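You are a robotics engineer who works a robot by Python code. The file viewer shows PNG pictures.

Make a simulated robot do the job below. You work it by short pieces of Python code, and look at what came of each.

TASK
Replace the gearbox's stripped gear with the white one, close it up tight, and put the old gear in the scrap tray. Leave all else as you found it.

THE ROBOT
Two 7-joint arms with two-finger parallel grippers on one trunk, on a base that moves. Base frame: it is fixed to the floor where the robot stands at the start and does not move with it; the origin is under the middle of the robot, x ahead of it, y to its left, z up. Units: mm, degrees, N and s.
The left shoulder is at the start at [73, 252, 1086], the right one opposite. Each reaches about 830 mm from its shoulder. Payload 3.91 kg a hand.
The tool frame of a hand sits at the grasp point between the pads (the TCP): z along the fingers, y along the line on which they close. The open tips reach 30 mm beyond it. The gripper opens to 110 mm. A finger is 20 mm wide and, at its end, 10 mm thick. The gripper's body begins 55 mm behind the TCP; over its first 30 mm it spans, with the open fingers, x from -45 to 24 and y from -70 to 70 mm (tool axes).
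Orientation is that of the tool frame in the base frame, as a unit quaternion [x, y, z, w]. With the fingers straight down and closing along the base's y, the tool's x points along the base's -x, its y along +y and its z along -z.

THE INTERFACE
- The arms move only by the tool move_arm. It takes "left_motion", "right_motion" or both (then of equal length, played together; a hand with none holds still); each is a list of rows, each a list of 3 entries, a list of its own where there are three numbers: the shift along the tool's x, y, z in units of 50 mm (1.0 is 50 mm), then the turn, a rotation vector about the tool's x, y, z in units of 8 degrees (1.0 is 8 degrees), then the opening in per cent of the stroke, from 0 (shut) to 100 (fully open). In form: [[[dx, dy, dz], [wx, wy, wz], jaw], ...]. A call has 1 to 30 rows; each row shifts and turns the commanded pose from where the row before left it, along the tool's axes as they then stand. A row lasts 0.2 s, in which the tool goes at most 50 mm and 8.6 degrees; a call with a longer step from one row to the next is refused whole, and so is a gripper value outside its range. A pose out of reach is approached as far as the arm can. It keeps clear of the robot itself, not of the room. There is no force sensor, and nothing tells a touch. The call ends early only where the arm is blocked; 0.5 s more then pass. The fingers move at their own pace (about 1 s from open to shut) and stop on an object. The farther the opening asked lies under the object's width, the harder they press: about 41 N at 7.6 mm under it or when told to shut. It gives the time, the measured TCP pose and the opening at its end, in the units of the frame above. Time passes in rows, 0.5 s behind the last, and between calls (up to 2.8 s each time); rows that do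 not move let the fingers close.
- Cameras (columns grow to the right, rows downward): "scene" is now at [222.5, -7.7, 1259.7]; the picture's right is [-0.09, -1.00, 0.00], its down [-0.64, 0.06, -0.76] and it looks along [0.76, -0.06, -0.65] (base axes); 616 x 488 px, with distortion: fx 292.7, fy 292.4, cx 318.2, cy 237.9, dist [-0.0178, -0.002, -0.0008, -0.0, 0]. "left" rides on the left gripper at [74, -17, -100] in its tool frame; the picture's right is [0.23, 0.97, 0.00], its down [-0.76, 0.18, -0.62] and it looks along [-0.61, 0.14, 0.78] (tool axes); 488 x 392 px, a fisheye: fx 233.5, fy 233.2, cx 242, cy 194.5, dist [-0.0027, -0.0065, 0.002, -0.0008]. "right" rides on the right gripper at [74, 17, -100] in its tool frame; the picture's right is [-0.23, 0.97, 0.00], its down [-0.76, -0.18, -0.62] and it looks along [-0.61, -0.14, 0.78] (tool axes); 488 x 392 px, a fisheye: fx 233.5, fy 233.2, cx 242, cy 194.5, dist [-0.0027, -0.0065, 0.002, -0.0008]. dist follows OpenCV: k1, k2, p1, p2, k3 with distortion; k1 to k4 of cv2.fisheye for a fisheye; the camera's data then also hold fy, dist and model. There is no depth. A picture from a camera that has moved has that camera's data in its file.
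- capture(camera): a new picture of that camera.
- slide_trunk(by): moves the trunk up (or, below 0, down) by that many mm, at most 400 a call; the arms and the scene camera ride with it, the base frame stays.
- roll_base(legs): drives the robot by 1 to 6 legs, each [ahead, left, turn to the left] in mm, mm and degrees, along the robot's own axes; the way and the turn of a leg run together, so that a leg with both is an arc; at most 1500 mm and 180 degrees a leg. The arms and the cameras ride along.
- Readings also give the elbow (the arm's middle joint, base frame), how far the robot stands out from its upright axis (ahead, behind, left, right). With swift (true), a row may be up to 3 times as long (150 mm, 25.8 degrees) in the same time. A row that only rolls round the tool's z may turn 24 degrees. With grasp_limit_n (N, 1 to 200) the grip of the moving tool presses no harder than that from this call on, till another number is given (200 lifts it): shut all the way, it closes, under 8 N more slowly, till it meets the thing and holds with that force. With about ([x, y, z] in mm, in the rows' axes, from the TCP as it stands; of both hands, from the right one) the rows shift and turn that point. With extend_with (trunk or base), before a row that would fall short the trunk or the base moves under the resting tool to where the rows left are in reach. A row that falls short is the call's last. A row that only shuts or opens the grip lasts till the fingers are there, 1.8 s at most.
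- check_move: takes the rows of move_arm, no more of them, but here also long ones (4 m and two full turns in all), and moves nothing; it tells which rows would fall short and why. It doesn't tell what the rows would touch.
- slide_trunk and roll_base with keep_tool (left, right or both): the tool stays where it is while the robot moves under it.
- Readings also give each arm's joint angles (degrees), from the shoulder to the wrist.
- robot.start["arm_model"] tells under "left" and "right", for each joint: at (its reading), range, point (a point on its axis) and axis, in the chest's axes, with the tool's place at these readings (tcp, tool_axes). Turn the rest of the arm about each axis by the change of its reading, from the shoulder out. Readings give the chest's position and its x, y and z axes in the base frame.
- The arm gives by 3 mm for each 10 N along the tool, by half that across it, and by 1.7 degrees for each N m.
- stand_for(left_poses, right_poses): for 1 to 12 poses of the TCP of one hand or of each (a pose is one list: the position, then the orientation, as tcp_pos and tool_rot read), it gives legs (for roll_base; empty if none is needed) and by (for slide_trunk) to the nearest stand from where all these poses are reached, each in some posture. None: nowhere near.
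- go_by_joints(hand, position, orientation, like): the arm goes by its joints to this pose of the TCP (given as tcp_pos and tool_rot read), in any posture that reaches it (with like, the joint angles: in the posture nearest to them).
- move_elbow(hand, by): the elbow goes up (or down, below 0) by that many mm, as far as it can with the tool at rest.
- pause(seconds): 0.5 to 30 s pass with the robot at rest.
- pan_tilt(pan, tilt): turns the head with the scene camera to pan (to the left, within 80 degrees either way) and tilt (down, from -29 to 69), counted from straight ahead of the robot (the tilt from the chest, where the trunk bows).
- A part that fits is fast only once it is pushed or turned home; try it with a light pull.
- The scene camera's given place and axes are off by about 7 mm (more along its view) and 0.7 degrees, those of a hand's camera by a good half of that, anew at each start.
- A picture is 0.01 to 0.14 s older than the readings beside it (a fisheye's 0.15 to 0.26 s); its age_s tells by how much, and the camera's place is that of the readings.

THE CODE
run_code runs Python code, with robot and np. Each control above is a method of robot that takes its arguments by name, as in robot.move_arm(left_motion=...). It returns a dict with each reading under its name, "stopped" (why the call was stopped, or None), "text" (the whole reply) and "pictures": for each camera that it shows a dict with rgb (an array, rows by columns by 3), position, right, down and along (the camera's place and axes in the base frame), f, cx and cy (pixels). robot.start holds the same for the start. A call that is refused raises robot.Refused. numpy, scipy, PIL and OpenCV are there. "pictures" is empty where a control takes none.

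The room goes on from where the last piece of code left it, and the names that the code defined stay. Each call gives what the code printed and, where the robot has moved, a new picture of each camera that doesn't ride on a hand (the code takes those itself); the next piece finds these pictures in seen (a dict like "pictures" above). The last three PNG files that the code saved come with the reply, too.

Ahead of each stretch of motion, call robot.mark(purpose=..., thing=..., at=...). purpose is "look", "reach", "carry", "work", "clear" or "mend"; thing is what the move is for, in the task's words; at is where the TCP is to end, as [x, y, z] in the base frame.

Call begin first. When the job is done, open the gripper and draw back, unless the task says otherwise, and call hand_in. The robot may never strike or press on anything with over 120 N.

Request:
begin()

```text
The code runs in /workdir/runs/start0.
t: 0.0
left_tcp_pos: [351.9, 249.5, 1093.6]
left_tool_rot: [0.0, 1.0, 0.001, 0.0]
left_grip_width: 109.9
left_joint angles: [17.1, 132.8, 40.3, 126.6, -45.0, 80.3, -126.7]
left_elbow: [153.8, 481.8, 1315.5]
right_tcp_pos: [421.6, -93.2, 1046.8]
right_tool_rot: [0.0, 1.0, 0.0, 0.001]
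right_grip_width: 110.1
right_joint angles: [122.4, 25.5, -64.6, 111.1, -78.4, 113.7, -91.6]
right_elbow: [385.6, -370.4, 1109.6]
trunk travel left (down, up): [-350.0, 164.0]
robot x, y, heading: [-0.4, -2.2, -0.1]
stands out: [475.0, 306.0, 560.0, 442.0]
chest position: [56.0, -0.3, 1095.8]
chest axes: [[0.8595, 0.0, -0.5112], [0.0, 1.0, 0.0], [0.5112, 0.0, 0.8595]]
head pan, tilt: [-4.9, 40.3]
at 0 s; pictures: scene
```

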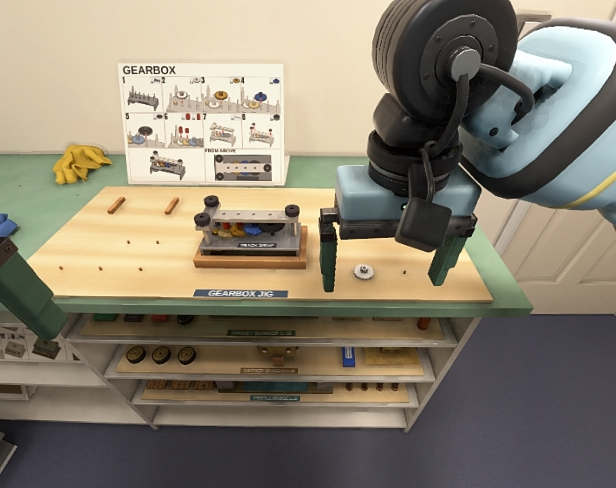

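```python
from PIL import Image
import cv2, os
print(os.getcwd())
print({k:(v if k not in('pictures','text','arm_model') else '...') for k,v in robot.start.items()})
print(robot.start['arm_model'])
def save(img,name,scale=1,crop=None):
    im=Image.fromarray(img)
    if crop: im=im.crop(crop)
    if scale!=1: im=im.resize((int(im.width*scale),int(im.height*scale)),Image.BICUBIC)
    im.save(name)
s0=robot.start['pictures']['scene']
print({k:v for k,v in s0.items() if k!='rgb'})
save(s0['rgb'],'a.png',5,(100,50,320,200))
L=robot.capture(camera='left'); R=robot.capture(camera='right')
print(L['text'])
l0=L['pictures']['left']; r0=R['pictures']['right']
print({k:v for k,v in r0.items() if k!='rgb'})
save(l0['rgb'],'b.png',2); save(r0['rgb'],'c.png',2)
```

```text
/workdir/runs/start0
{'stopped': None, 'text': '...', 't': 0.0, 'left_tcp_pos': [351.9, 249.5, 1093.6], 'left_tool_rot': [0.0, 1.0, 0.001, 0.0], 'left_grip_width': 109.9, 'left_joint angles': [17.1, 132.8, 40.3, 126.6, -45.0, 80.3, -126.7], 'left_elbow': [153.8, 481.8, 1315.5], 'right_tcp_pos': [421.6, -93.2, 1046.8], 'right_tool_rot': [0.0, 1.0, 0.0, 0.001], 'right_grip_width': 110.1, 'right_joint angles': [122.4, 25.5, -64.6, 111.1, -78.4, 113.7, -91.6], 'right_elbow': [385.6, -370.4, 1109.6], 'trunk travel left (down, up)': [-350.0, 164.0], 'robot x, y, heading': [-0.4, -2.2, -0.1], 'stands out': [475.0, 306.0, 560.0, 442.0], 'chest position': [56.0, -0.3, 1095.8], 'chest axes': [[0.8595, 0.0, -0.5112], [0.0, 1.0, 0.0], [0.5112, 0.0, 0.8595]], 'head pan, tilt': [-4.9, 40.3], 'pictures': '...', 'arm_model': '...'}
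{'left': {'at': [17.08, 132.83, 40.26, 126.59, -44.96, 80.29, -126.73], 'range': [[-66.0, 170.0], [-23.0, 147.0], [-147.0, 147.0], [2.0, 144.0], [-164.0, 164.0], [-115.0, 115.0], [-172.0, 172.0]], 'point': [[20.0, 182.0, 0.0], [20.0, 252.0, 0.0], [0.1, 325.2, 64.9], [-28.7, 482.9, 236.6], [35.3, 415.0, 279.7], [159.1, 250.0, 312.4], [187.3, 250.0, 265.1]], 'axis': [[0.0, -1.0, 0.0], [0.9559, 0.0, 0.2937], [0.1997, -0.7334, -0.6498], [0.7822, 0.5187, -0.3451], [-0.5929, 0.7899, -0.1564], [0.6888, 0.5981, 0.4097], [-0.5112, 0.0, 0.8594]], 'slides': [False, False, False, False, False, False, False], 'tcp': [256.3, 250.0, 149.1], 'tool_axes': [[-0.8594, -0.0002, -0.5112], [-0.0001, 1.0, -0.0001], [0.5112, 0.0, -0.8594]]}, 'right': {'at': [122.41, 25.49, -64.58, 111.1, -78.45, 113.67, -91.59], 'range': [[-66.0, 170.0], [-23.0, 147.0], [-147.0, 147.0], [2.0, 144.0], [-164.0, 164.0], [-115.0, 115.0], [-172.0, 172.0]], 'point': [[20.0, -182.0, 0.0], [20.0, -252.0, 0.0], [96.1, -295.0, 48.3], [276.6, -370.8, 178.1], [281.0, -284.0, 233.1], [242.8, -92.8, 307.9], [270.9, -92.8, 260.6]], 'axis': [[0.0, -1.0, 0.0], [0.536, 0.0, -0.8442], [0.762, -0.4304, 0.4838], [-0.6401, -0.3875, 0.6635], [-0.1828, 0.9155, 0.3584], [-0.8593, 0.0283, -0.5106], [0.5108, -0.0001, -0.8597]], 'slides': [False, False, False, False, False, False, False], 'tcp': [339.9, -92.8, 144.6], 'tool_axes': [[-0.8597, 0.0006, -0.5108], [0.0005, 1.0, 0.0002], [0.5108, -0.0001, -0.8597]]}}
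{'position': array([ 222.5,   -7.7, 1259.7]), 'right': array([-0.085 , -0.9964,  0.    ]), 'down': array([-0.6448,  0.055 , -0.7624]), 'along': array([ 0.7596, -0.0648, -0.6471]), 'f': 292.7, 'cx': 318.2, 'cy': 237.9, 'fy': 292.4, 'dist': array([-0.0178, -0.002 , -0.0008, -0.    ,  0.    ]), 'model': 'radial', 'age_s': 0.021}
taken
{'position': array([ 347.9,  -78. , 1146.9]), 'right': array([ 2.263e-01,  9.740e-01, -3.000e-04]), 'down': array([ 0.7622, -0.1769,  0.6226]), 'along': array([ 0.6064, -0.1411, -0.7825]), 'f': 233.5, 'cx': 242.0, 'cy': 194.5, 'fy': 233.2, 'dist': array([-0.0027, -0.0065,  0.002 , -0.0008]), 'model': 'fisheye', 'age_s': 0.231}
at 0 s; pictures: a.png, b.png, c.png
```

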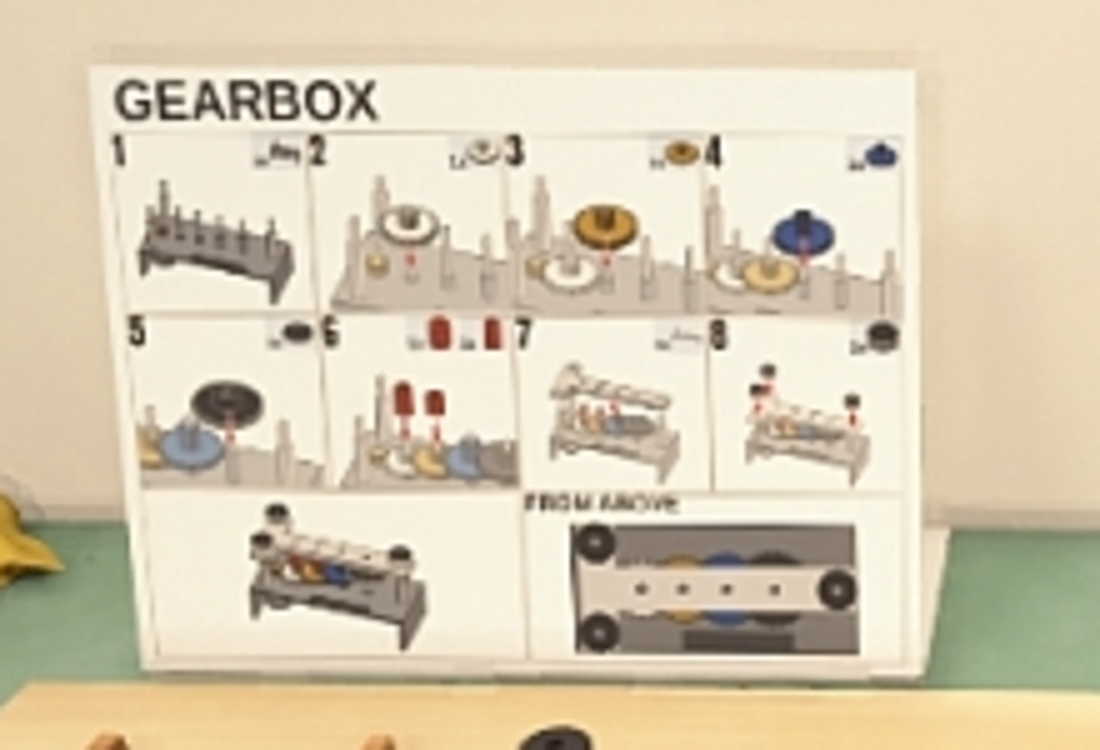

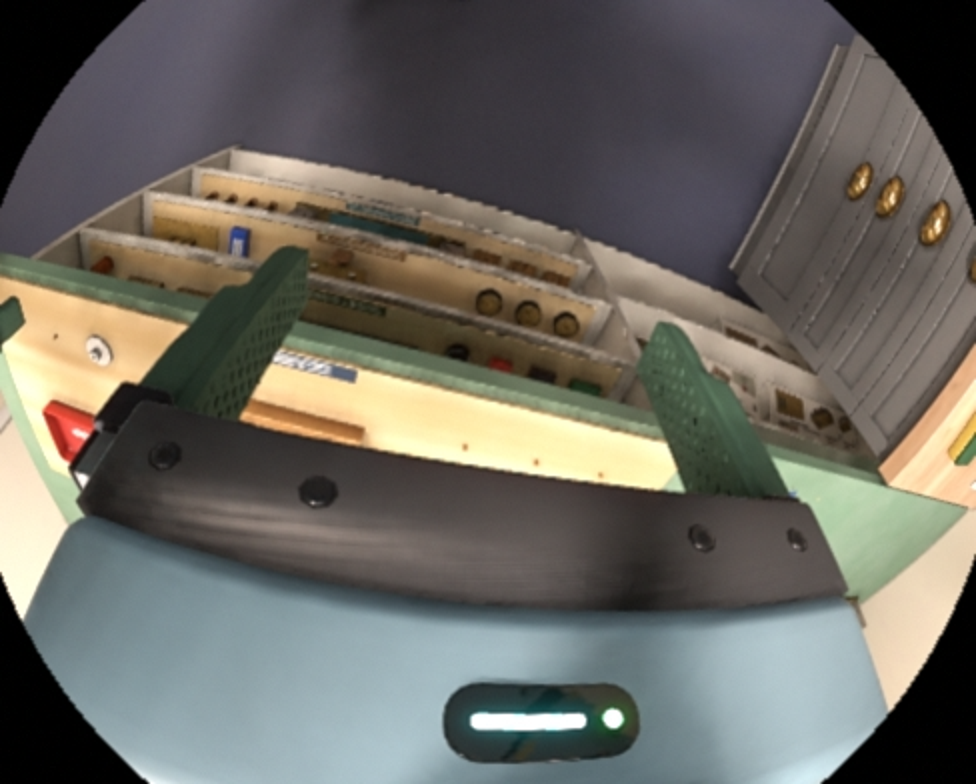

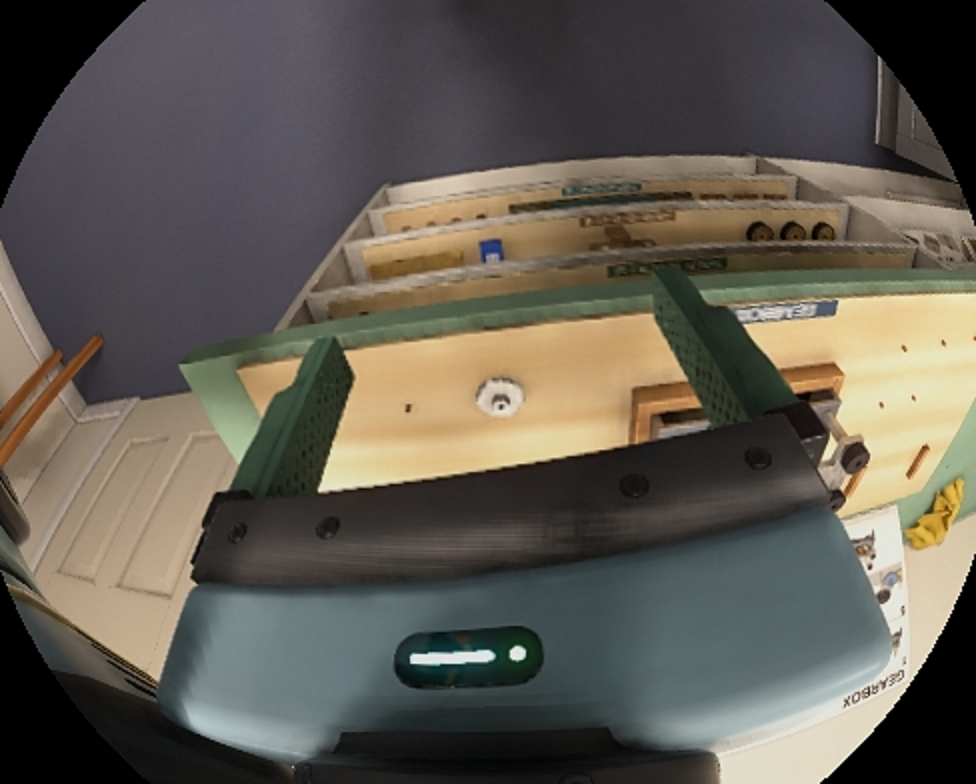

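```python
from scipy.spatial.transform import Rotation as Rot
def Kof(p): return np.array([[p['f'],0,p['cx']],[0,p.get('fy',p['f']),p['cy']],[0,0,1.]])
def Rof(p):
    M=np.array([p['right'],p['down'],p['along']],float).T
    u,s,vt=np.linalg.svd(M); return u@vt
def ray(p,uv):
    uv=np.array(uv,float).reshape(-1,1,2)
    if p['model']=='fisheye': n=cv2.fisheye.undistortPoints(uv,Kof(p),np.array(p['dist'],float))
    else: n=cv2.undistortPoints(uv,Kof(p),np.array(p['dist'],float))
    n=n.reshape(-1,2); d=np.c_[n,np.ones(len(n))]@Rof(p).T
    d/=np.linalg.norm(d,axis=1)[:,None]
    return d[0] if len(d)==1 else d
def proj(p,X):
    X=np.array(X,float).reshape(-1,3); c=(X-p['position'])@Rof(p)
    if p['model']=='fisheye':
        r=np.hypot(c[:,0],c[:,1]); th=np.arctan2(r,c[:,2]); k=p['dist']
        td=th*(1+k[0]*th**2+k[1]*th**4+k[2]*th**6+k[3]*th**8)
        uv=np.c_[p['f']*td*c[:,0]/r+p['cx'],p['fy']*td*c[:,1]/r+p['cy']]
    else:
        uv,_=cv2.projectPoints(c,np.zeros(3),np.zeros(3),Kof(p),np.array(p['dist'],float)); uv=uv.reshape(-1,2)
    return uv[0] if len(uv)==1 else uv
def onz(p,uv,z):
    d=ray(p,uv); o=np.array(p['position'])
    if d.ndim==1: return o+d*(z-o[2])/d[2]
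    return o+d*((z-o[2])/d[:,2])[:,None]
def tri(obs):
    A=np.zeros((3,3));b=np.zeros(3)
    for p,uv in obs:
        d=ray(p,uv);M=np.eye(3)-np.outer(d,d);A+=M;b+=M@p['position']
    X=np.linalg.solve(A,b)
    return X,[np.round(proj(p,X)-uv,1) for p,uv in obs]
np.set_printoptions(precision=2,suppress=True,linewidth=150)
def zoom(p,name,box,scale,grid=10):
    img=p['rgb'] if isinstance(p,dict) else p
    x0,y0,x1,y1=[int(v) for v in box]
    im=Image.fromarray(img).crop((x0,y0,x1,y1)).resize(((x1-x0)*scale,(y1-y0)*scale),Image.BICUBIC)
    a=np.array(im).copy()
    if grid:
        for x in range(-(-x0//grid)*grid,x1,grid):
            X=int((x-x0+.5)*scale); cv2.line(a,(X,0),(X,8),(255,0,0),1); cv2.putText(a,str(x),(X-12,20),0,0.35,(255,0,0),1)
        for y in range(-(-y0//grid)*grid,y1,grid):
            Y=int((y-y0+.5)*scale); cv2.line(a,(0,Y),(8,Y),(255,0,0),1); cv2.putText(a,str(y),(10,Y+4),0,0.35,(255,0,0),1)
    Image.fromarray(a).save(name)
def avg(cam,n=6):
    ps=[robot.capture(camera=cam)['pictures'][cam] for _ in range(n)]
    p=dict(ps[-1]); p['rgb']=np.round(np.mean([q['rgb'].astype(float) for q in ps],0)).astype(np.uint8); return p
s0=avg('scene',8)
zoom(s0,'a.png',(180,180,320,280),8)
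zoom(s0,'b.png',(20,180,200,310),6)
print(tri([(s0,(363.5,270)),(r0,(250,200)),(l0,(48,176))]))
print(tri([(s0,(404.5,272.5)),(r0,(204,204)),(l0,(28,168))]))
print(tri([(s0,(141.5,269)),(r0,(452,174)),(l0,(232,223))]))
print(tri([(s0,(100.5,268.5)),(r0,(472,171)),(l0,(268,231))]))
zoom(l0,'c.png',(0,130,120,260),7)
```

```text
(array([ 563.08, -115.78,  887.37]), [array([0.2, 1.5]), array([0.2, 0.8]), array([-0.2,  0.7])])
(array([ 557.38, -186.62,  882.55]), [array([-0.5,  0.7]), array([-0.6, -0. ]), array([-0.1,  0.6])])
(array([611.58, 286.53, 868.57]), [array([-2.3,  3.6]), array([-0.5,  1.9]), array([-1.2,  1.2])])
(array([618.62, 363.99, 867.89]), [array([-2.7,  4. ]), array([-0.3,  2.3]), array([-1.3,  1. ])])
at 0 s; pictures: a.png, b.png, c.png
```

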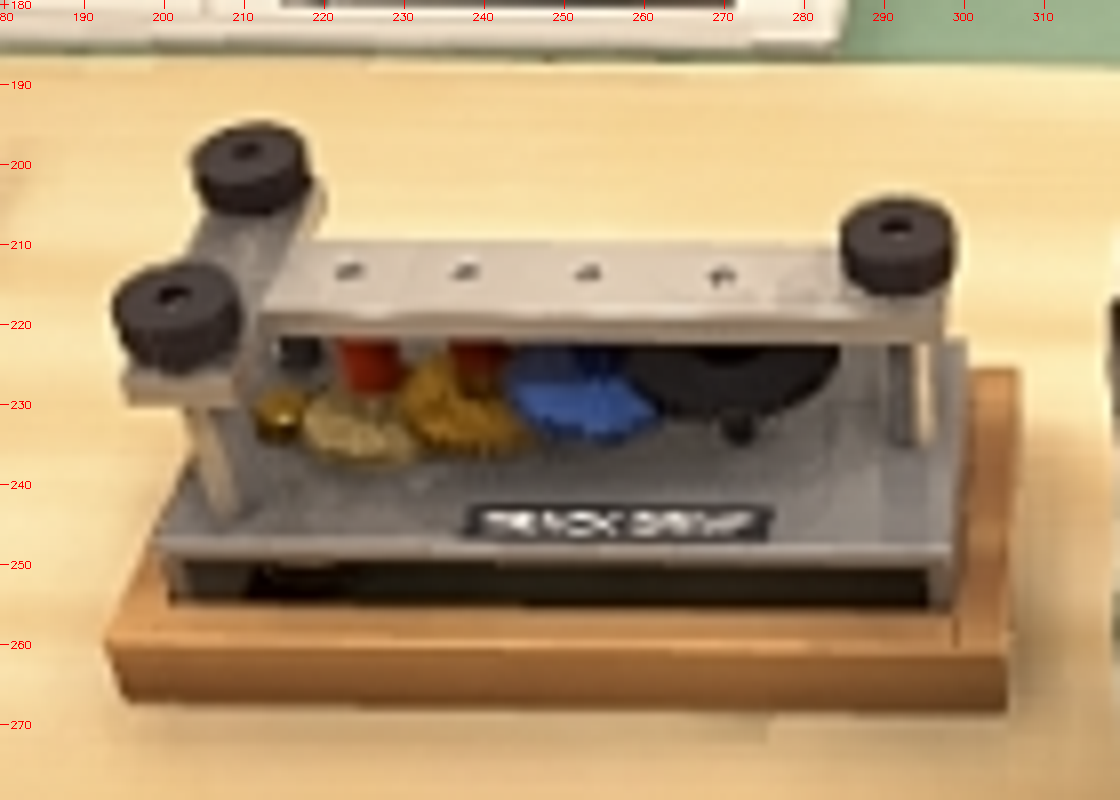

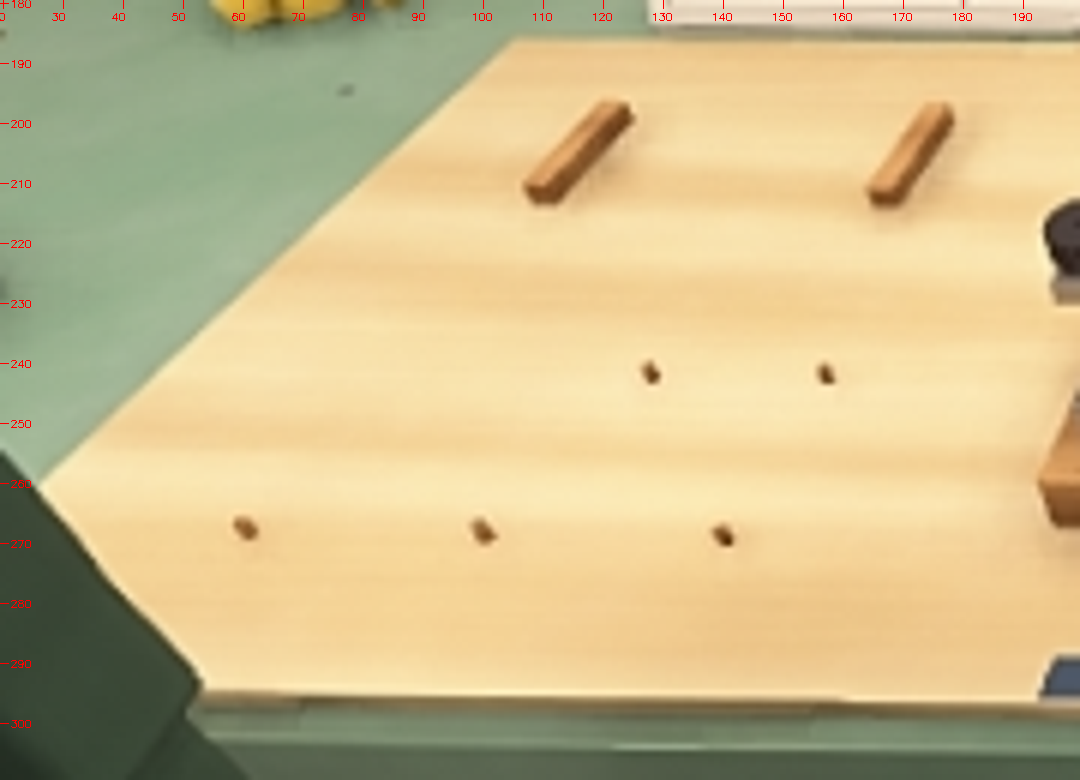

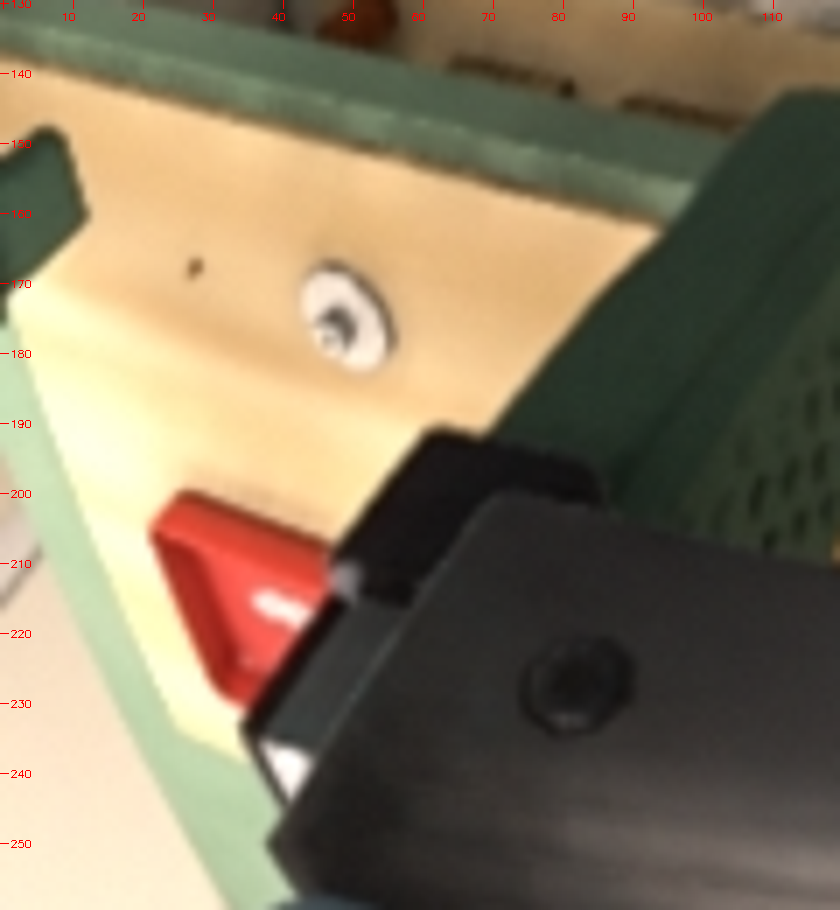

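```python
for z in (870,880):
    print('z',z)
    for n,uv in dict(pinA=(61,269),pinB=(100.7,269.5),pinC=(140.5,270),pinD=(128.3,243),pinE=(157.5,243),rail1f=(110,213),rail1b=(123,199),rail2f=(167,213.5),rail2b=(176,200),pinR=(404.5,273.5),white=(363.5,273),bfl=(53,295),bbl=(105,186.5),bfr=(493,300),jigfl=(195.5,267),jigfr=(305.5,268.5)).items():
        print(n,onz(s0,uv,z))
for z in (960,970,980):
    print(z,[onz(s0,uv,z) for uv in [(201.5,216.3),(210.5,198.3),(291.5,207.8)]])
print(onz(l0,[(26,200),(21,205),(30,228),(46,208)],895))
zoom(s0,'a.png',(310,230,520,320),5)
zoom(s0,'b.png',(120,60,290,190),7,0)
r0=avg('right');zoom(r0,'c.png',(300,140,488,300),6)
```

```text
z 870
pinA [631.09 435.82 870.  ]
pinB [623.89 360.21 870.  ]
pinC [616.68 285.6  870.  ]
pinD [696.45 338.98 870.  ]
pinE [691.48 279.15 870.  ]
rail1f [809.07 425.06 870.  ]
rail1b [868.11 419.87 870.  ]
rail2f [795.45 291.48 870.  ]
rail2b [851.77 286.9  870.  ]
pinR [ 567.77 -193.26  870.  ]
white [ 575.39 -119.81  870.  ]
bfl [568.38 414.19 870.  ]
bbl [935.23 493.83 870.  ]
bfr [ 496.64 -321.55  870.  ]
jigfl [616.24 186.17 870.  ]
jigfr [595.5  -16.17 870.  ]
z 880
pinA [620.6  424.44 880.  ]
pinB [613.59 350.77 880.  ]
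pinC [606.57 278.08 880.  ]
pinD [684.29 330.08 880.  ]
pinE [679.44 271.79 880.  ]
rail1f [794.02 413.96 880.  ]
rail1b [851.55 408.9  880.  ]
rail2f [780.75 283.8  880.  ]
rail2b [835.62 279.34 880.  ]
pinR [ 558.91 -188.5   880.  ]
white [ 566.34 -116.94  880.  ]
bfl [559.5  403.36 880.  ]
bbl [916.94 480.96 880.  ]
bfr [ 489.6  -313.49  880.  ]
jigfl [606.14 181.2  880.  ]
jigfr [585.93 -15.95 880.  ]
960 [array([649.31, 159.48, 960.  ]), array([706.72, 155.08, 960.  ]), array([661.93,   3.07, 960.  ])]
970 [array([635.07, 153.9 , 970.  ]), array([690.56, 149.65, 970.  ]), array([647.26,   2.71, 970.  ])]
980 [array([620.83, 148.33, 980.  ]), array([674.41, 144.22, 980.  ]), array([632.6 ,   2.35, 980.  ])]
[[ 648.95 -225.96  895.  ]
 [ 675.26 -261.91  895.  ]
 [ 767.27 -272.71  895.  ]
 [ 655.71 -152.47  895.  ]]
at 0 s; pictures: a.png, b.png, c.png
```

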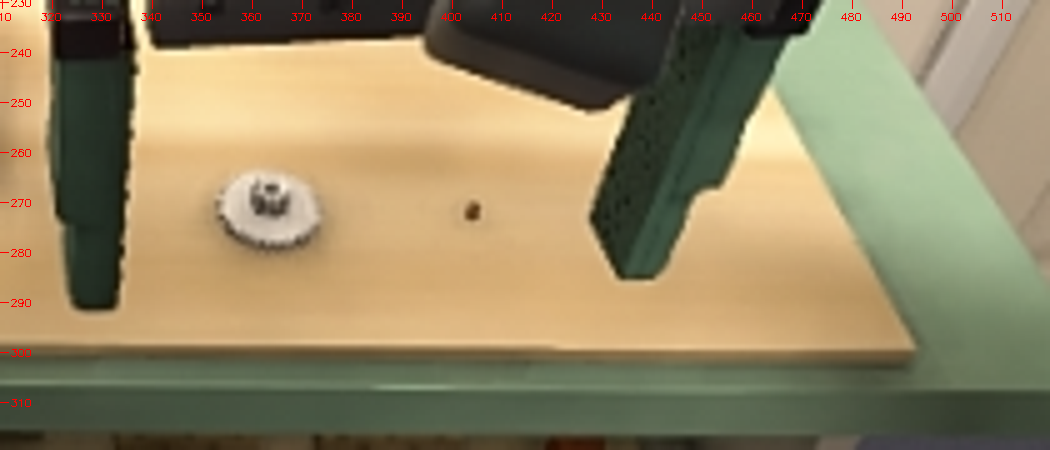

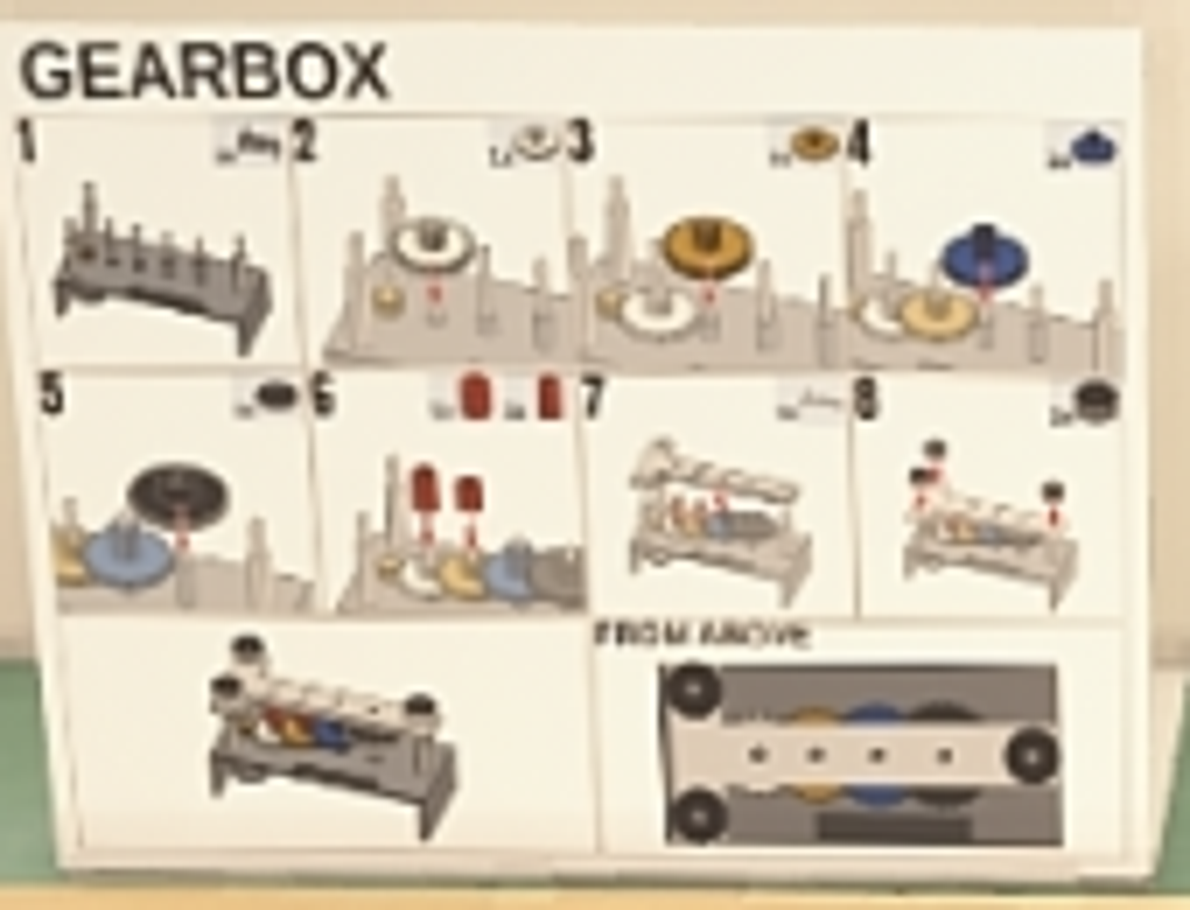

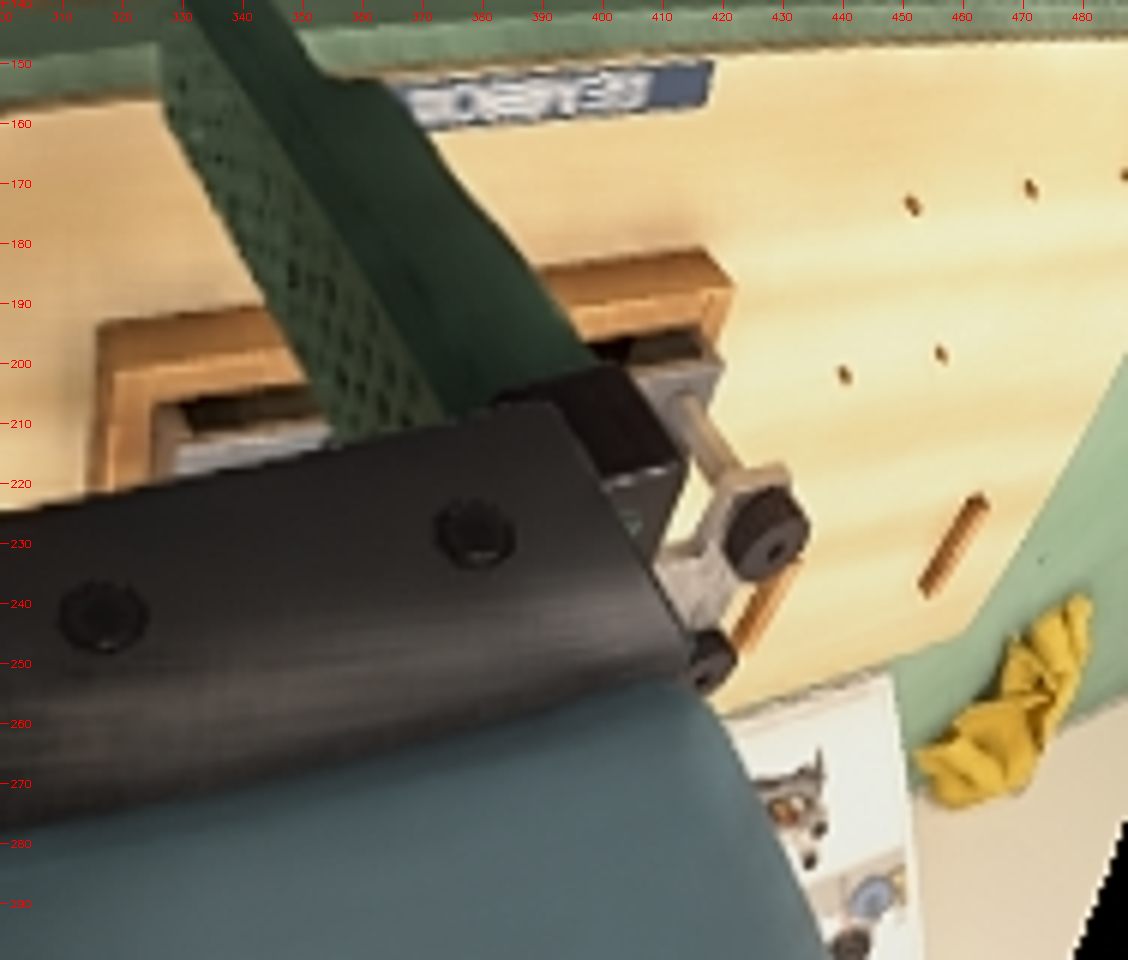

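```python
def Rdown(yaw): return (Rot.from_euler('z',yaw,degrees=True)*Rot.from_quat([0,1,0,0])).as_matrix()
def q(yaw): return list(Rot.from_matrix(Rdown(yaw)).as_quat())
for yw in (90-5.7,-90-5.7):
    print(yw,robot.stand_for(left_poses=[[652,3,990]+q(yw),[820,350,930]+q(yw),[622,426,920]+q(yw),[660,125,960]+q(yw)],right_poses=[[660,125,960]+q(-yw-11.4),[700,-215,950]+q(-yw-11.4),[565,-116,915]+q(-yw-11.4)])['text'])
l0=avg('left')
st=robot.start
for nm,p in (('left',l0),('right',r0)):
    Rt=Rot.from_quat(st[nm+'_tool_rot']).as_matrix(); t=np.array(st[nm+'_tcp_pos'])
    print(nm,Rt.T@(p['position']-t),Rt.T@Rof(p))
    pts=np.array([[x,y,z] for y in(-55,55) for x in(-10,10) for z in (30,0)])
    uv=proj(p,pts@Rt.T+t); print(np.c_[pts,uv])
    a=cv2.resize(p['rgb'],None,fx=4,fy=4,interpolation=cv2.INTER_CUBIC)
    a=(255*(a/255.)**0.6).astype(np.uint8)
    for u in uv: cv2.circle(a,(int(u[0]*4+2),int(u[1]*4+2)),3,(255,0,0),-1)
    Image.fromarray(a[400:1100,300:1700]).save(nm+'.png')
```

```text
84.3 legs: [[225.0, 75.0, 0.0], [0.0, 0.0, -15.0]]
by: 0.0
-95.7 legs: [[225.0, 75.0, 0.0], [0.0, 0.0, -15.0]]
by: 0.0
left [  72.9   -17.1  -101.03] [[ 0.23 -0.76 -0.61]
 [ 0.97  0.18  0.14]
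 [ 0.   -0.62  0.78]]
[[-10.   -55.    30.   158.91 156.59]
 [-10.   -55.     0.   143.99 182.83]
 [ 10.   -55.    30.   160.3  129.47]
 [ 10.   -55.     0.   143.43 152.28]
 [-10.    55.    30.   313.77 186.7 ]
 [-10.    55.     0.   324.61 215.36]
 [ 10.    55.    30.   324.92 163.8 ]
 [ 10.    55.     0.   339.02 190.76]]
right [  73.5    15.2  -100.25] [[-0.23 -0.76 -0.6 ]
 [ 0.97 -0.18 -0.14]
 [ 0.   -0.62  0.78]]
[[-10.   -55.    30.   173.14 187.92]
 [-10.   -55.     0.   162.52 216.84]
 [ 10.   -55.    30.   162.09 164.9 ]
 [ 10.   -55.     0.   148.21 192.13]
 [-10.    55.    30.   328.7  158.24]
 [-10.    55.     0.   344.01 184.7 ]
 [ 10.    55.    30.   327.6  131.14]
 [ 10.    55.     0.   344.99 154.25]]
at 0 s; pictures: scene, left.png, right.png
```

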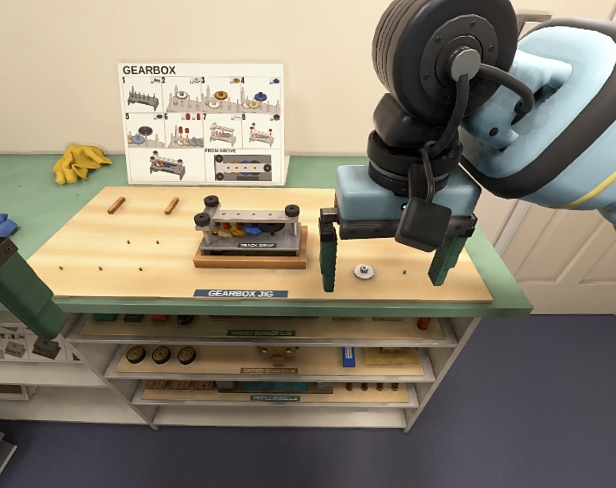

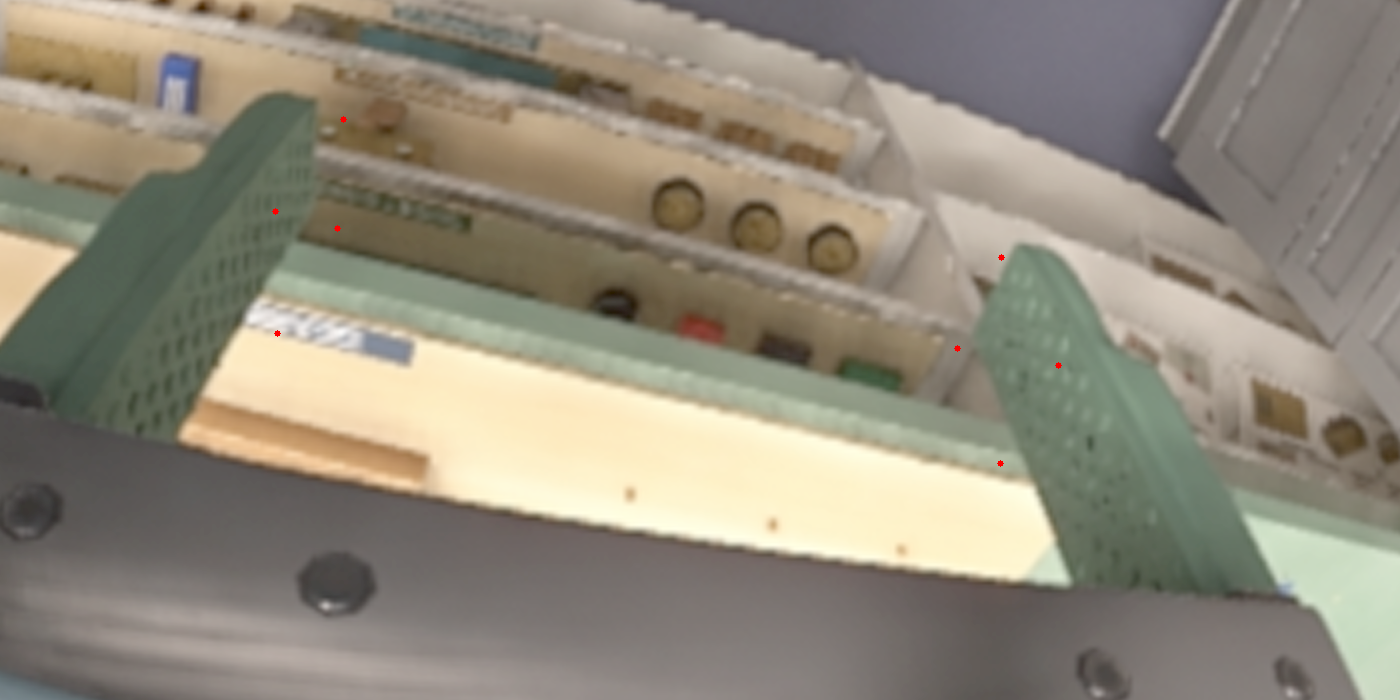

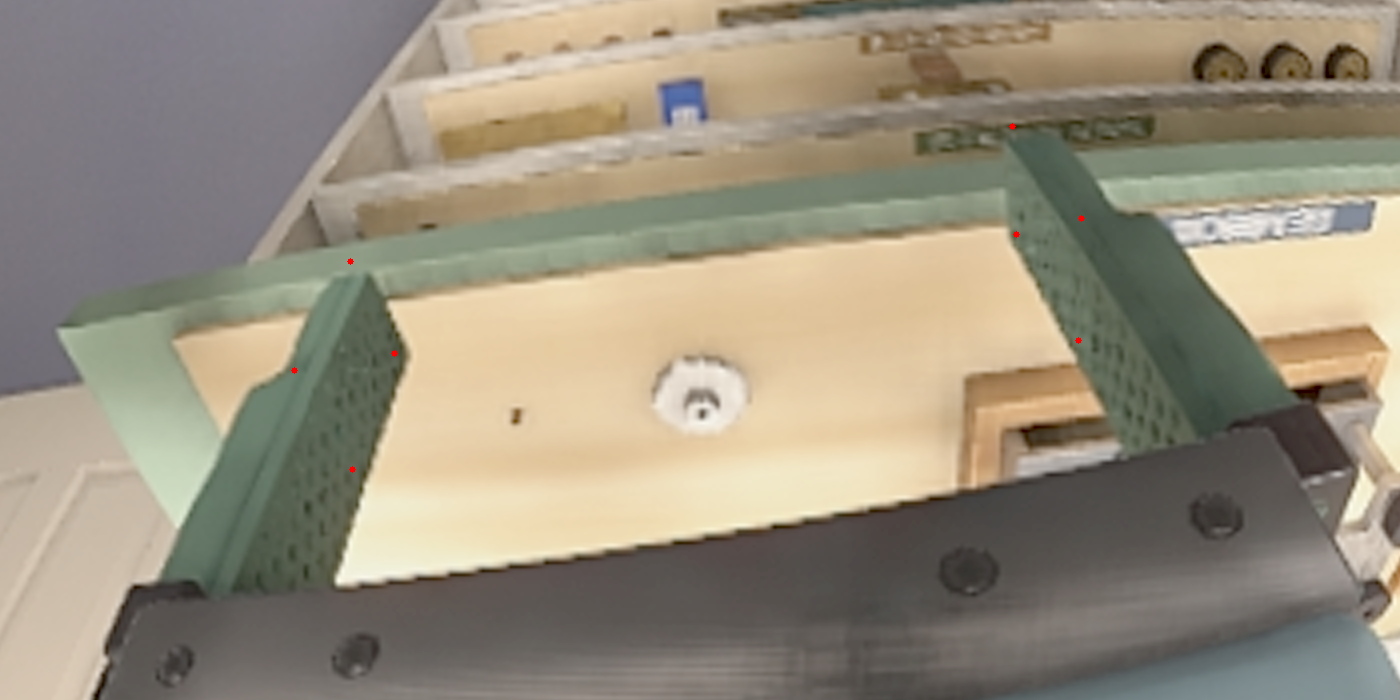

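```python
print(onz(s0,[(155,429),(408,432)],0), onz(s0,[(531,309),(250,306),(70,304)],872))
AM=robot.start['arm_model']
def fk(hand,qd):
    m=AM[hand]; T=np.eye(4); pts=[]
    for i in range(7):
        a=np.array(m['axis'][i]);a/=np.linalg.norm(a);p=np.array(m['point'][i])
        pts.append(T[:3,:3]@p+T[:3,3])
        Rr=Rot.from_rotvec(a*np.radians(qd[i]-m['at'][i])).as_matrix()
        Ti=np.eye(4);Ti[:3,:3]=Rr;Ti[:3,3]=p-Rr@p;T=T@Ti
    return T[:3,:3]@np.array(m['tcp'])+T[:3,3], T[:3,:3]@np.array(m['tool_axes']).T, np.array(pts)
def chest(r): return np.array(r['chest position']),np.array(r['chest axes']).T
cp,cR=chest(st)
for h in('left','right'):
    p,Rm,pts=fk(h,st[h+'_joint angles']); print(cp+cR@p,(cR@Rm).round(2),cp+pts@cR.T)
from scipy.optimize import least_squares
def ik(hand,pos,Rt,q0,cp,cR,w=0.02):
    rg=np.array(AM[hand]['range'])
    def f(x):
        p,Rm,_=fk(hand,x)
        return np.r_[cp+cR@p-pos,np.degrees(Rot.from_matrix((cR@Rm).T@Rt).as_rotvec())*3,w*(x-q0)]
    s=least_squares(f,np.clip(q0,rg[:,0]+1,rg[:,1]-1),bounds=(rg[:,0],rg[:,1]))
    return s.x,np.linalg.norm(s.fun[:6])
for bx,by in((140,60),(170,60)):
    Rb=Rot.from_euler('z',-5.7,degrees=True).as_matrix(); cp2=Rb@cp+[bx,by,0]; cR2=Rb@cR
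    for h,P in [('left',[652,3,990]),('left',[640,156,990]),('left',[695,151,990]),('left',[820,350,925]),('left',[622,426,915]),('left',[660,125,960]),('right',[660,125,950]),('right',[652,3,990]),('right',[700,-215,950]),('right',[565,-116,915])]:
        q0=np.array(st[h+'_joint angles']);q0[6]=0
        x,e=ik(h,np.array(P),Rdown(84.3 if h=='left' else 84.3),q0,cp2,cR2)
        x2,e2=ik(h,np.array(P),Rdown(-95.7),q0,cp2,cR2)
        print(bx,h,P,x.round(0),round(e,1),x2.round(0),round(e2,1))
```

```text
[[ 636.49  577.71    0.  ]
 [ 548.45 -373.93    0.  ]] [[ 472.32 -371.82  872.  ]
 [ 517.98   77.22  872.  ]
 [ 544.99  372.27  872.  ]]
[ 352.54  249.71 1093.13] [[-1. -0.  0.]
 [-0.  1.  0.]
 [-0. -0. -1.]] [[  73.19  181.7  1085.58]
 [  73.19  251.7  1085.58]
 [  89.23  324.94 1151.5 ]
 [ 152.16  482.72 1313.75]
 [ 229.17  414.78 1318.18]
 [ 352.24  249.71 1283.18]
 [ 352.37  249.71 1228.11]]
[ 421.93  -93.27 1046.16] [[-1.  0. -0.]
 [ 0.  1. -0.]
 [ 0. -0. -1.]] [[  73.19 -182.3  1085.58]
 [  73.19 -252.3  1085.58]
 [ 163.28 -295.32 1088.17]
 [ 384.77 -371.15 1107.41]
 [ 416.7  -284.34 1152.4 ]
 [ 422.16  -93.12 1236.16]
 [ 422.07  -93.16 1181.14]]
140 left [652, 3, 990] [-48. 147.  90. 108. -82.  71. -14.] 90.3 [-48. 147.  90. 108. -82.  71. 166.] 90.3
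140 left [640, 156, 990] [-30. 147.  68. 105. -67.  80. -25.] 0.0 [-29. 147.  68. 105. -67.  80. 155.] 0.1
140 left [695, 151, 990] [-48. 147.  90.  93. -80.  94. -29.] 7.8 [-48. 147.  90.  93. -80.  94. 151.] 7.8
140 left [820, 350, 925] [-37. 147.  48.  60. -58.  76. -74.] 0.0 [-37. 147.  48.  60. -58.  76. 106.] 0.0
140 left [622, 426, 915] [ -3. 116.  23. 113. -74.  70. -57.] 0.0 [  4. 147.  -6. 113. -41.  41. 101.] 0.0
140 left [660, 125, 960] [-51. 147.  90. 102. -82.  90. -21.] 11.9 [-51. 147.  90. 102. -82.  90. 159.] 11.9
140 right [660, 125, 950] [ 115.  -11.  -71.   64. -104.  105.  163.] 0.0 [121. -10. -79.  64. -95. 100. -17.] 0.0
140 right [652, 3, 990] [119.   9. -71.  84. -94. 109. 164.] 0.0 [121.  10. -74.  84. -91. 106. -16.] 0.0
140 right [700, -215, 950] [ 111.   34.  -65.   84. -101.  108.  137.] 0.0 [116.  35. -74.  84. -95. 103. -42.] 0.0
140 right [565, -116, 915] [103.  33. -65. 117. -98. 110. 169.] 0.0 [109.  35. -73. 117. -94. 103. -10.] 0.0
170 left [652, 3, 990] [-47. 147.  90. 112. -80.  72. -11.] 85.8 [-47. 147.  90. 112. -80.  72. 169.] 85.8
170 left [640, 156, 990] [-24. 147.  63. 111. -64.  75. -22.] 0.0 [-24. 147.  63. 111. -64.  75. 158.] 0.1
170 left [695, 151, 990] [-41. 147.  82.  99. -75.  90. -25.] 0.1 [-41. 147.  82.  99. -75.  90. 155.] 0.2
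170 left [820, 350, 925] [-31. 144.  41.  71. -57.  71. -70.] 0.0 [-28. 147.  35.  71. -51.  68. 107.] 0.0
170 left [622, 426, 915] [  4. 111.  19. 119. -78.  73. -54.] 0.0 [  9. 147. -10. 119. -44.  39. 103.] 0.0
170 left [660, 125, 960] [-50. 147.  90. 107. -81.  91. -16.] 5.6 [-50. 147.  90. 107. -81.  91. 164.] 5.6
170 right [660, 125, 950] [ 113.  -10.  -69.   73. -105.  108.  169.] 0.0 [120.  -8. -79.  73. -94. 101. -10.] 0.0
170 right [652, 3, 990] [120.  12. -73.  92. -90. 107. 170.] 0.0 [120.  12. -73.  92. -90. 107. -10.] 0.0
170 right [700, -215, 950] [110.  37. -65.  93. -98. 109. 142.] 0.0 [115.  39. -72.  93. -94. 104. -37.] 0.0
170 right [565, -116, 915] [ 96.  33. -59. 123. -99. 115. 172.] 2.6 [108.  37. -72. 123. -93. 104.  -6.] 0.0
at 0 s; pictures: none, as the robot has not moved
```

```python
print(onz(l0,[(366,135),(418,22),(395,75)],0))
print(onz(s0,[(17,446),(0,478)],0), onz(r0,[(439,72),(440,30)],0))
save((255*(l0['rgb']/255.)**0.7).astype(np.uint8),'a.png',2)
def mirror(qq): return qq
for bx,by,hd in((165,220,-5.7),(170,280,-5.7),(160,180,5),(160,160,10)):
    Rb=Rot.from_euler('z',hd,degrees=True).as_matrix(); cp2=Rb@cp+[bx,by,0]; cR2=Rb@cR
    print(bx,by,hd,'shoulder',cp2+cR2@np.array([20,-252,0]))
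    for P in [[652,3,990],[640,156,990],[695,151,990],[815,350,925],[622,426,915],[615,352,915],[660,125,950],[700,-200,950],[565,-116,915]]:
        q0=np.array(st['right_joint angles']);q0[6]=0
        x2,e2=ik('right',np.array(P),Rdown(-95.7),q0,cp2,cR2)
        print('  ',P,x2.round(0),round(e2,1))
```

```text
[[ 588.57 1072.6     0.  ]
 [-216.35 1124.3     0.  ]
 [ 171.14 1091.7     0.  ]]
[[ 610.34 1074.21    0.  ]
 [ 512.49 1071.89    0.  ]] [[ 592.52 1069.57    0.  ]
 [ 323.15 1086.14    0.  ]]
165 220 -5.7 shoulder [ 212.77  -38.32 1085.58]
   [652, 3, 990] [117.  35. -69. 102. -89. 109. -24.] 0.0
   [640, 156, 990] [120.  13. -72.  95. -90. 107.  -9.] 0.0
   [695, 151, 990] [121.  10. -74.  81. -92. 106. -20.] 0.0
   [815, 350, 925] [123. -23. -90.  30. -89.  78. -37.] 56.8
   [622, 426, 915] [124. -23. -90.  62. -88.  83.  -5.] 28.8
   [615, 352, 915] [117. -17. -82.  69. -97.  97.  -4.] 0.0
   [660, 125, 950] [116.  18. -75.  94. -94. 104. -14.] 0.0
   [700, -200, 950] [115.  51. -72.  84. -95. 103. -59.] 0.0
   [565, -116, 915] [107.  63. -70. 122. -91. 100. -32.] 0.0
170 280 -5.7 shoulder [ 217.77   21.68 1085.58]
   [652, 3, 990] [116.  43. -67. 103. -89. 110. -31.] 0.0
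   [640, 156, 990] [118.  23. -71. 101. -89. 109. -12.] 0.0
   [695, 151, 990] [120.  20. -73.  88. -91. 107. -22.] 0.0
   [815, 350, 925] [124. -23. -90.  23. -89.  85. -44.] 29.1
   [622, 426, 915] [118. -20. -82.  65. -96.  97.  -6.] 0.0
   [615, 352, 915] [115.  -6. -81.  84. -97.  99.  -1.] 0.0
   [660, 125, 950] [115.  27. -73. 100. -93. 105. -18.] 0.0
   [700, -200, 950] [115.  55. -72.  79. -96. 103. -68.] 0.0
   [565, -116, 915] [107.  71. -70. 120. -91.  98. -43.] 0.0
160 180 5 shoulder [ 254.9   -64.96 1085.58]
   [652, 3, 990] [115.  45. -66. 111. -87. 110. -14.] 0.0
   [640, 156, 990] [118.  21. -71. 101. -89. 108.   0.] 0.0
   [695, 151, 990] [120.  20. -72.  89. -91. 107. -11.] 0.0
   [815, 350, 925] [123. -23. -90.  17. -89.  83. -39.] 37.6
   [622, 426, 915] [123. -23. -90.  52. -88.  89.  -5.] 8.0
   [615, 352, 915] [116. -10. -81.  73. -97.  98.   2.] 0.0
   [660, 125, 950] [114.  27. -73. 102. -93. 105.  -5.] 0.0
   [700, -200, 950] [112.  67. -69.  97. -92. 103. -50.] 0.0
   [565, -116, 915] [107.  75. -71. 132. -89.  97. -23.] 0.0
160 160 10 shoulder [ 275.89  -75.76 1085.58]
   [652, 3, 990] [114.  50. -65. 115. -85. 110.  -9.] 0.0
   [640, 156, 990] [118.  25. -70. 104. -88. 109.   5.] 0.0
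   [695, 151, 990] [119.  24. -71.  93. -91. 108.  -6.] 0.0
   [815, 350, 925] [123. -23. -86.  11. -94.  85. -40.] 30.0
   [622, 426, 915] [119. -23. -82.  48. -97.  95.  -4.] 0.0
   [615, 352, 915] [116.  -7. -80.  74. -97.  98.   6.] 0.0
   [660, 125, 950] [114.  30. -72. 105. -92. 106.  -1.] 0.0
   [700, -200, 950] [111.  74. -69. 103. -90. 102. -46.] 0.0
   [565, -116, 915] [108.  81. -73. 137. -88.  95. -19.] 0.0
at 0 s; pictures: a.png
```

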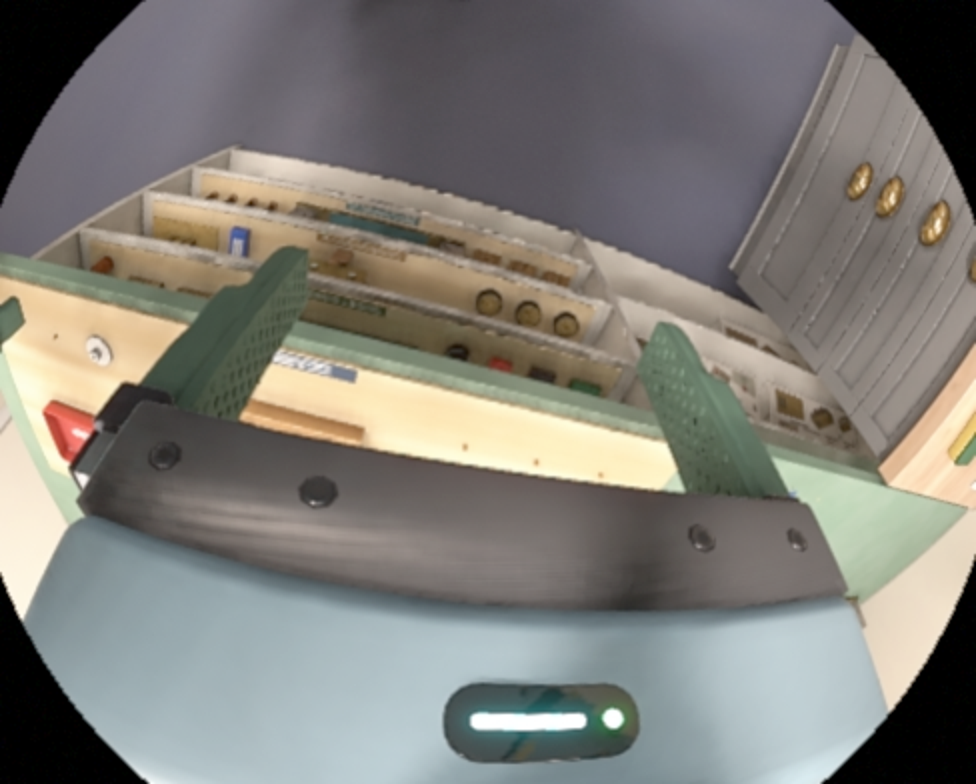

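```python
print(tri([(s0,(201.5,216.3)),(r0,(428.5,231.3))]), tri([(s0,(210.5,198.3)),(r0,(416.5,252.5))]))
X=tri([(s0,(201.5,216.3)),(r0,(428.5,231.3))])[0]
if X[2]<990:
    robot.mark(purpose='reach',thing='gearbox',at=[617,217,1047])
    r=robot.roll_base(legs=[[195,310,0]]); print(r['text'])
    r=robot.pan_tilt(pan=-32,tilt=46); print(r['text'])
    s1=avg('scene'); r1=avg('right')
    save(r1['rgb'],'a.png',2)
    Rt=Rot.from_quat(r['right_tool_rot']).as_matrix(); print(Rt.T@(r1['position']-r['right_tcp_pos']))
```

```text
(array([623.28, 150.79, 972.54]), [array([-0. ,  2.9]), array([0.4, 3. ])]) (array([678.32, 147.32, 971.67]), [array([-0.2,  2.8]), array([0.1, 3. ])])
t: 3.4
left_tcp_pos: [546.0, 566.6, 1092.9]
left_tool_rot: [-0.003, 1.0, 0.0, 0.0]
left_grip_width: 109.9
left_joint angles: [17.1, 132.8, 40.3, 126.6, -45.0, 80.3, -126.7]
left_elbow: [345.7, 798.6, 1312.2]
right_tcp_pos: [617.3, 223.8, 1047.4]
right_tool_rot: [-0.003, 1.0, -0.001, -0.001]
right_grip_width: 110.1
right_joint angles: [122.4, 25.5, -64.6, 111.1, -78.4, 113.7, -91.6]
right_elbow: [579.4, -57.9, 1108.5]
trunk travel left (down, up): [-350.0, 164.0]
robot x, y, heading: [194.6, 314.9, 0.4]
stands out: [474.0, 306.0, 560.0, 442.0]
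chest position: [251.3, 314.6, 1096.4]
chest axes: [[0.8597, 0.0055, -0.5108], [-0.0061, 1.0, 0.0004], [0.5108, 0.0028, 0.8597]]
head pan, tilt: [-4.9, 40.3]
t: 4.8
left_tcp_pos: [547.4, 566.9, 1093.1]
left_tool_rot: [-0.003, 1.0, 0.0, 0.0]
left_grip_width: 109.9
left_joint angles: [17.1, 132.8, 40.3, 126.6, -45.0, 80.3, -126.7]
left_elbow: [345.7, 798.6, 1312.2]
right_tcp_pos: [617.6, 224.3, 1046.7]
right_tool_rot: [-0.003, 1.0, -0.001, -0.001]
right_grip_width: 110.1
right_joint angles: [122.4, 25.5, -64.6, 111.1, -78.4, 113.7, -91.6]
right_elbow: [579.4, -57.9, 1108.5]
trunk travel left (down, up): [-350.0, 164.0]
robot x, y, heading: [194.9, 315.2, 0.4]
stands out: [475.0, 306.0, 560.0, 442.0]
chest position: [251.9, 315.3, 1095.9]
chest axes: [[0.8595, 0.0053, -0.5112], [-0.0061, 1.0, 0.0], [0.5111, 0.0031, 0.8595]]
head pan, tilt: [-32.0, 46.0]
[ 74.3   15.95 -99.38]
at 5 s; pictures: scene, a.png
```

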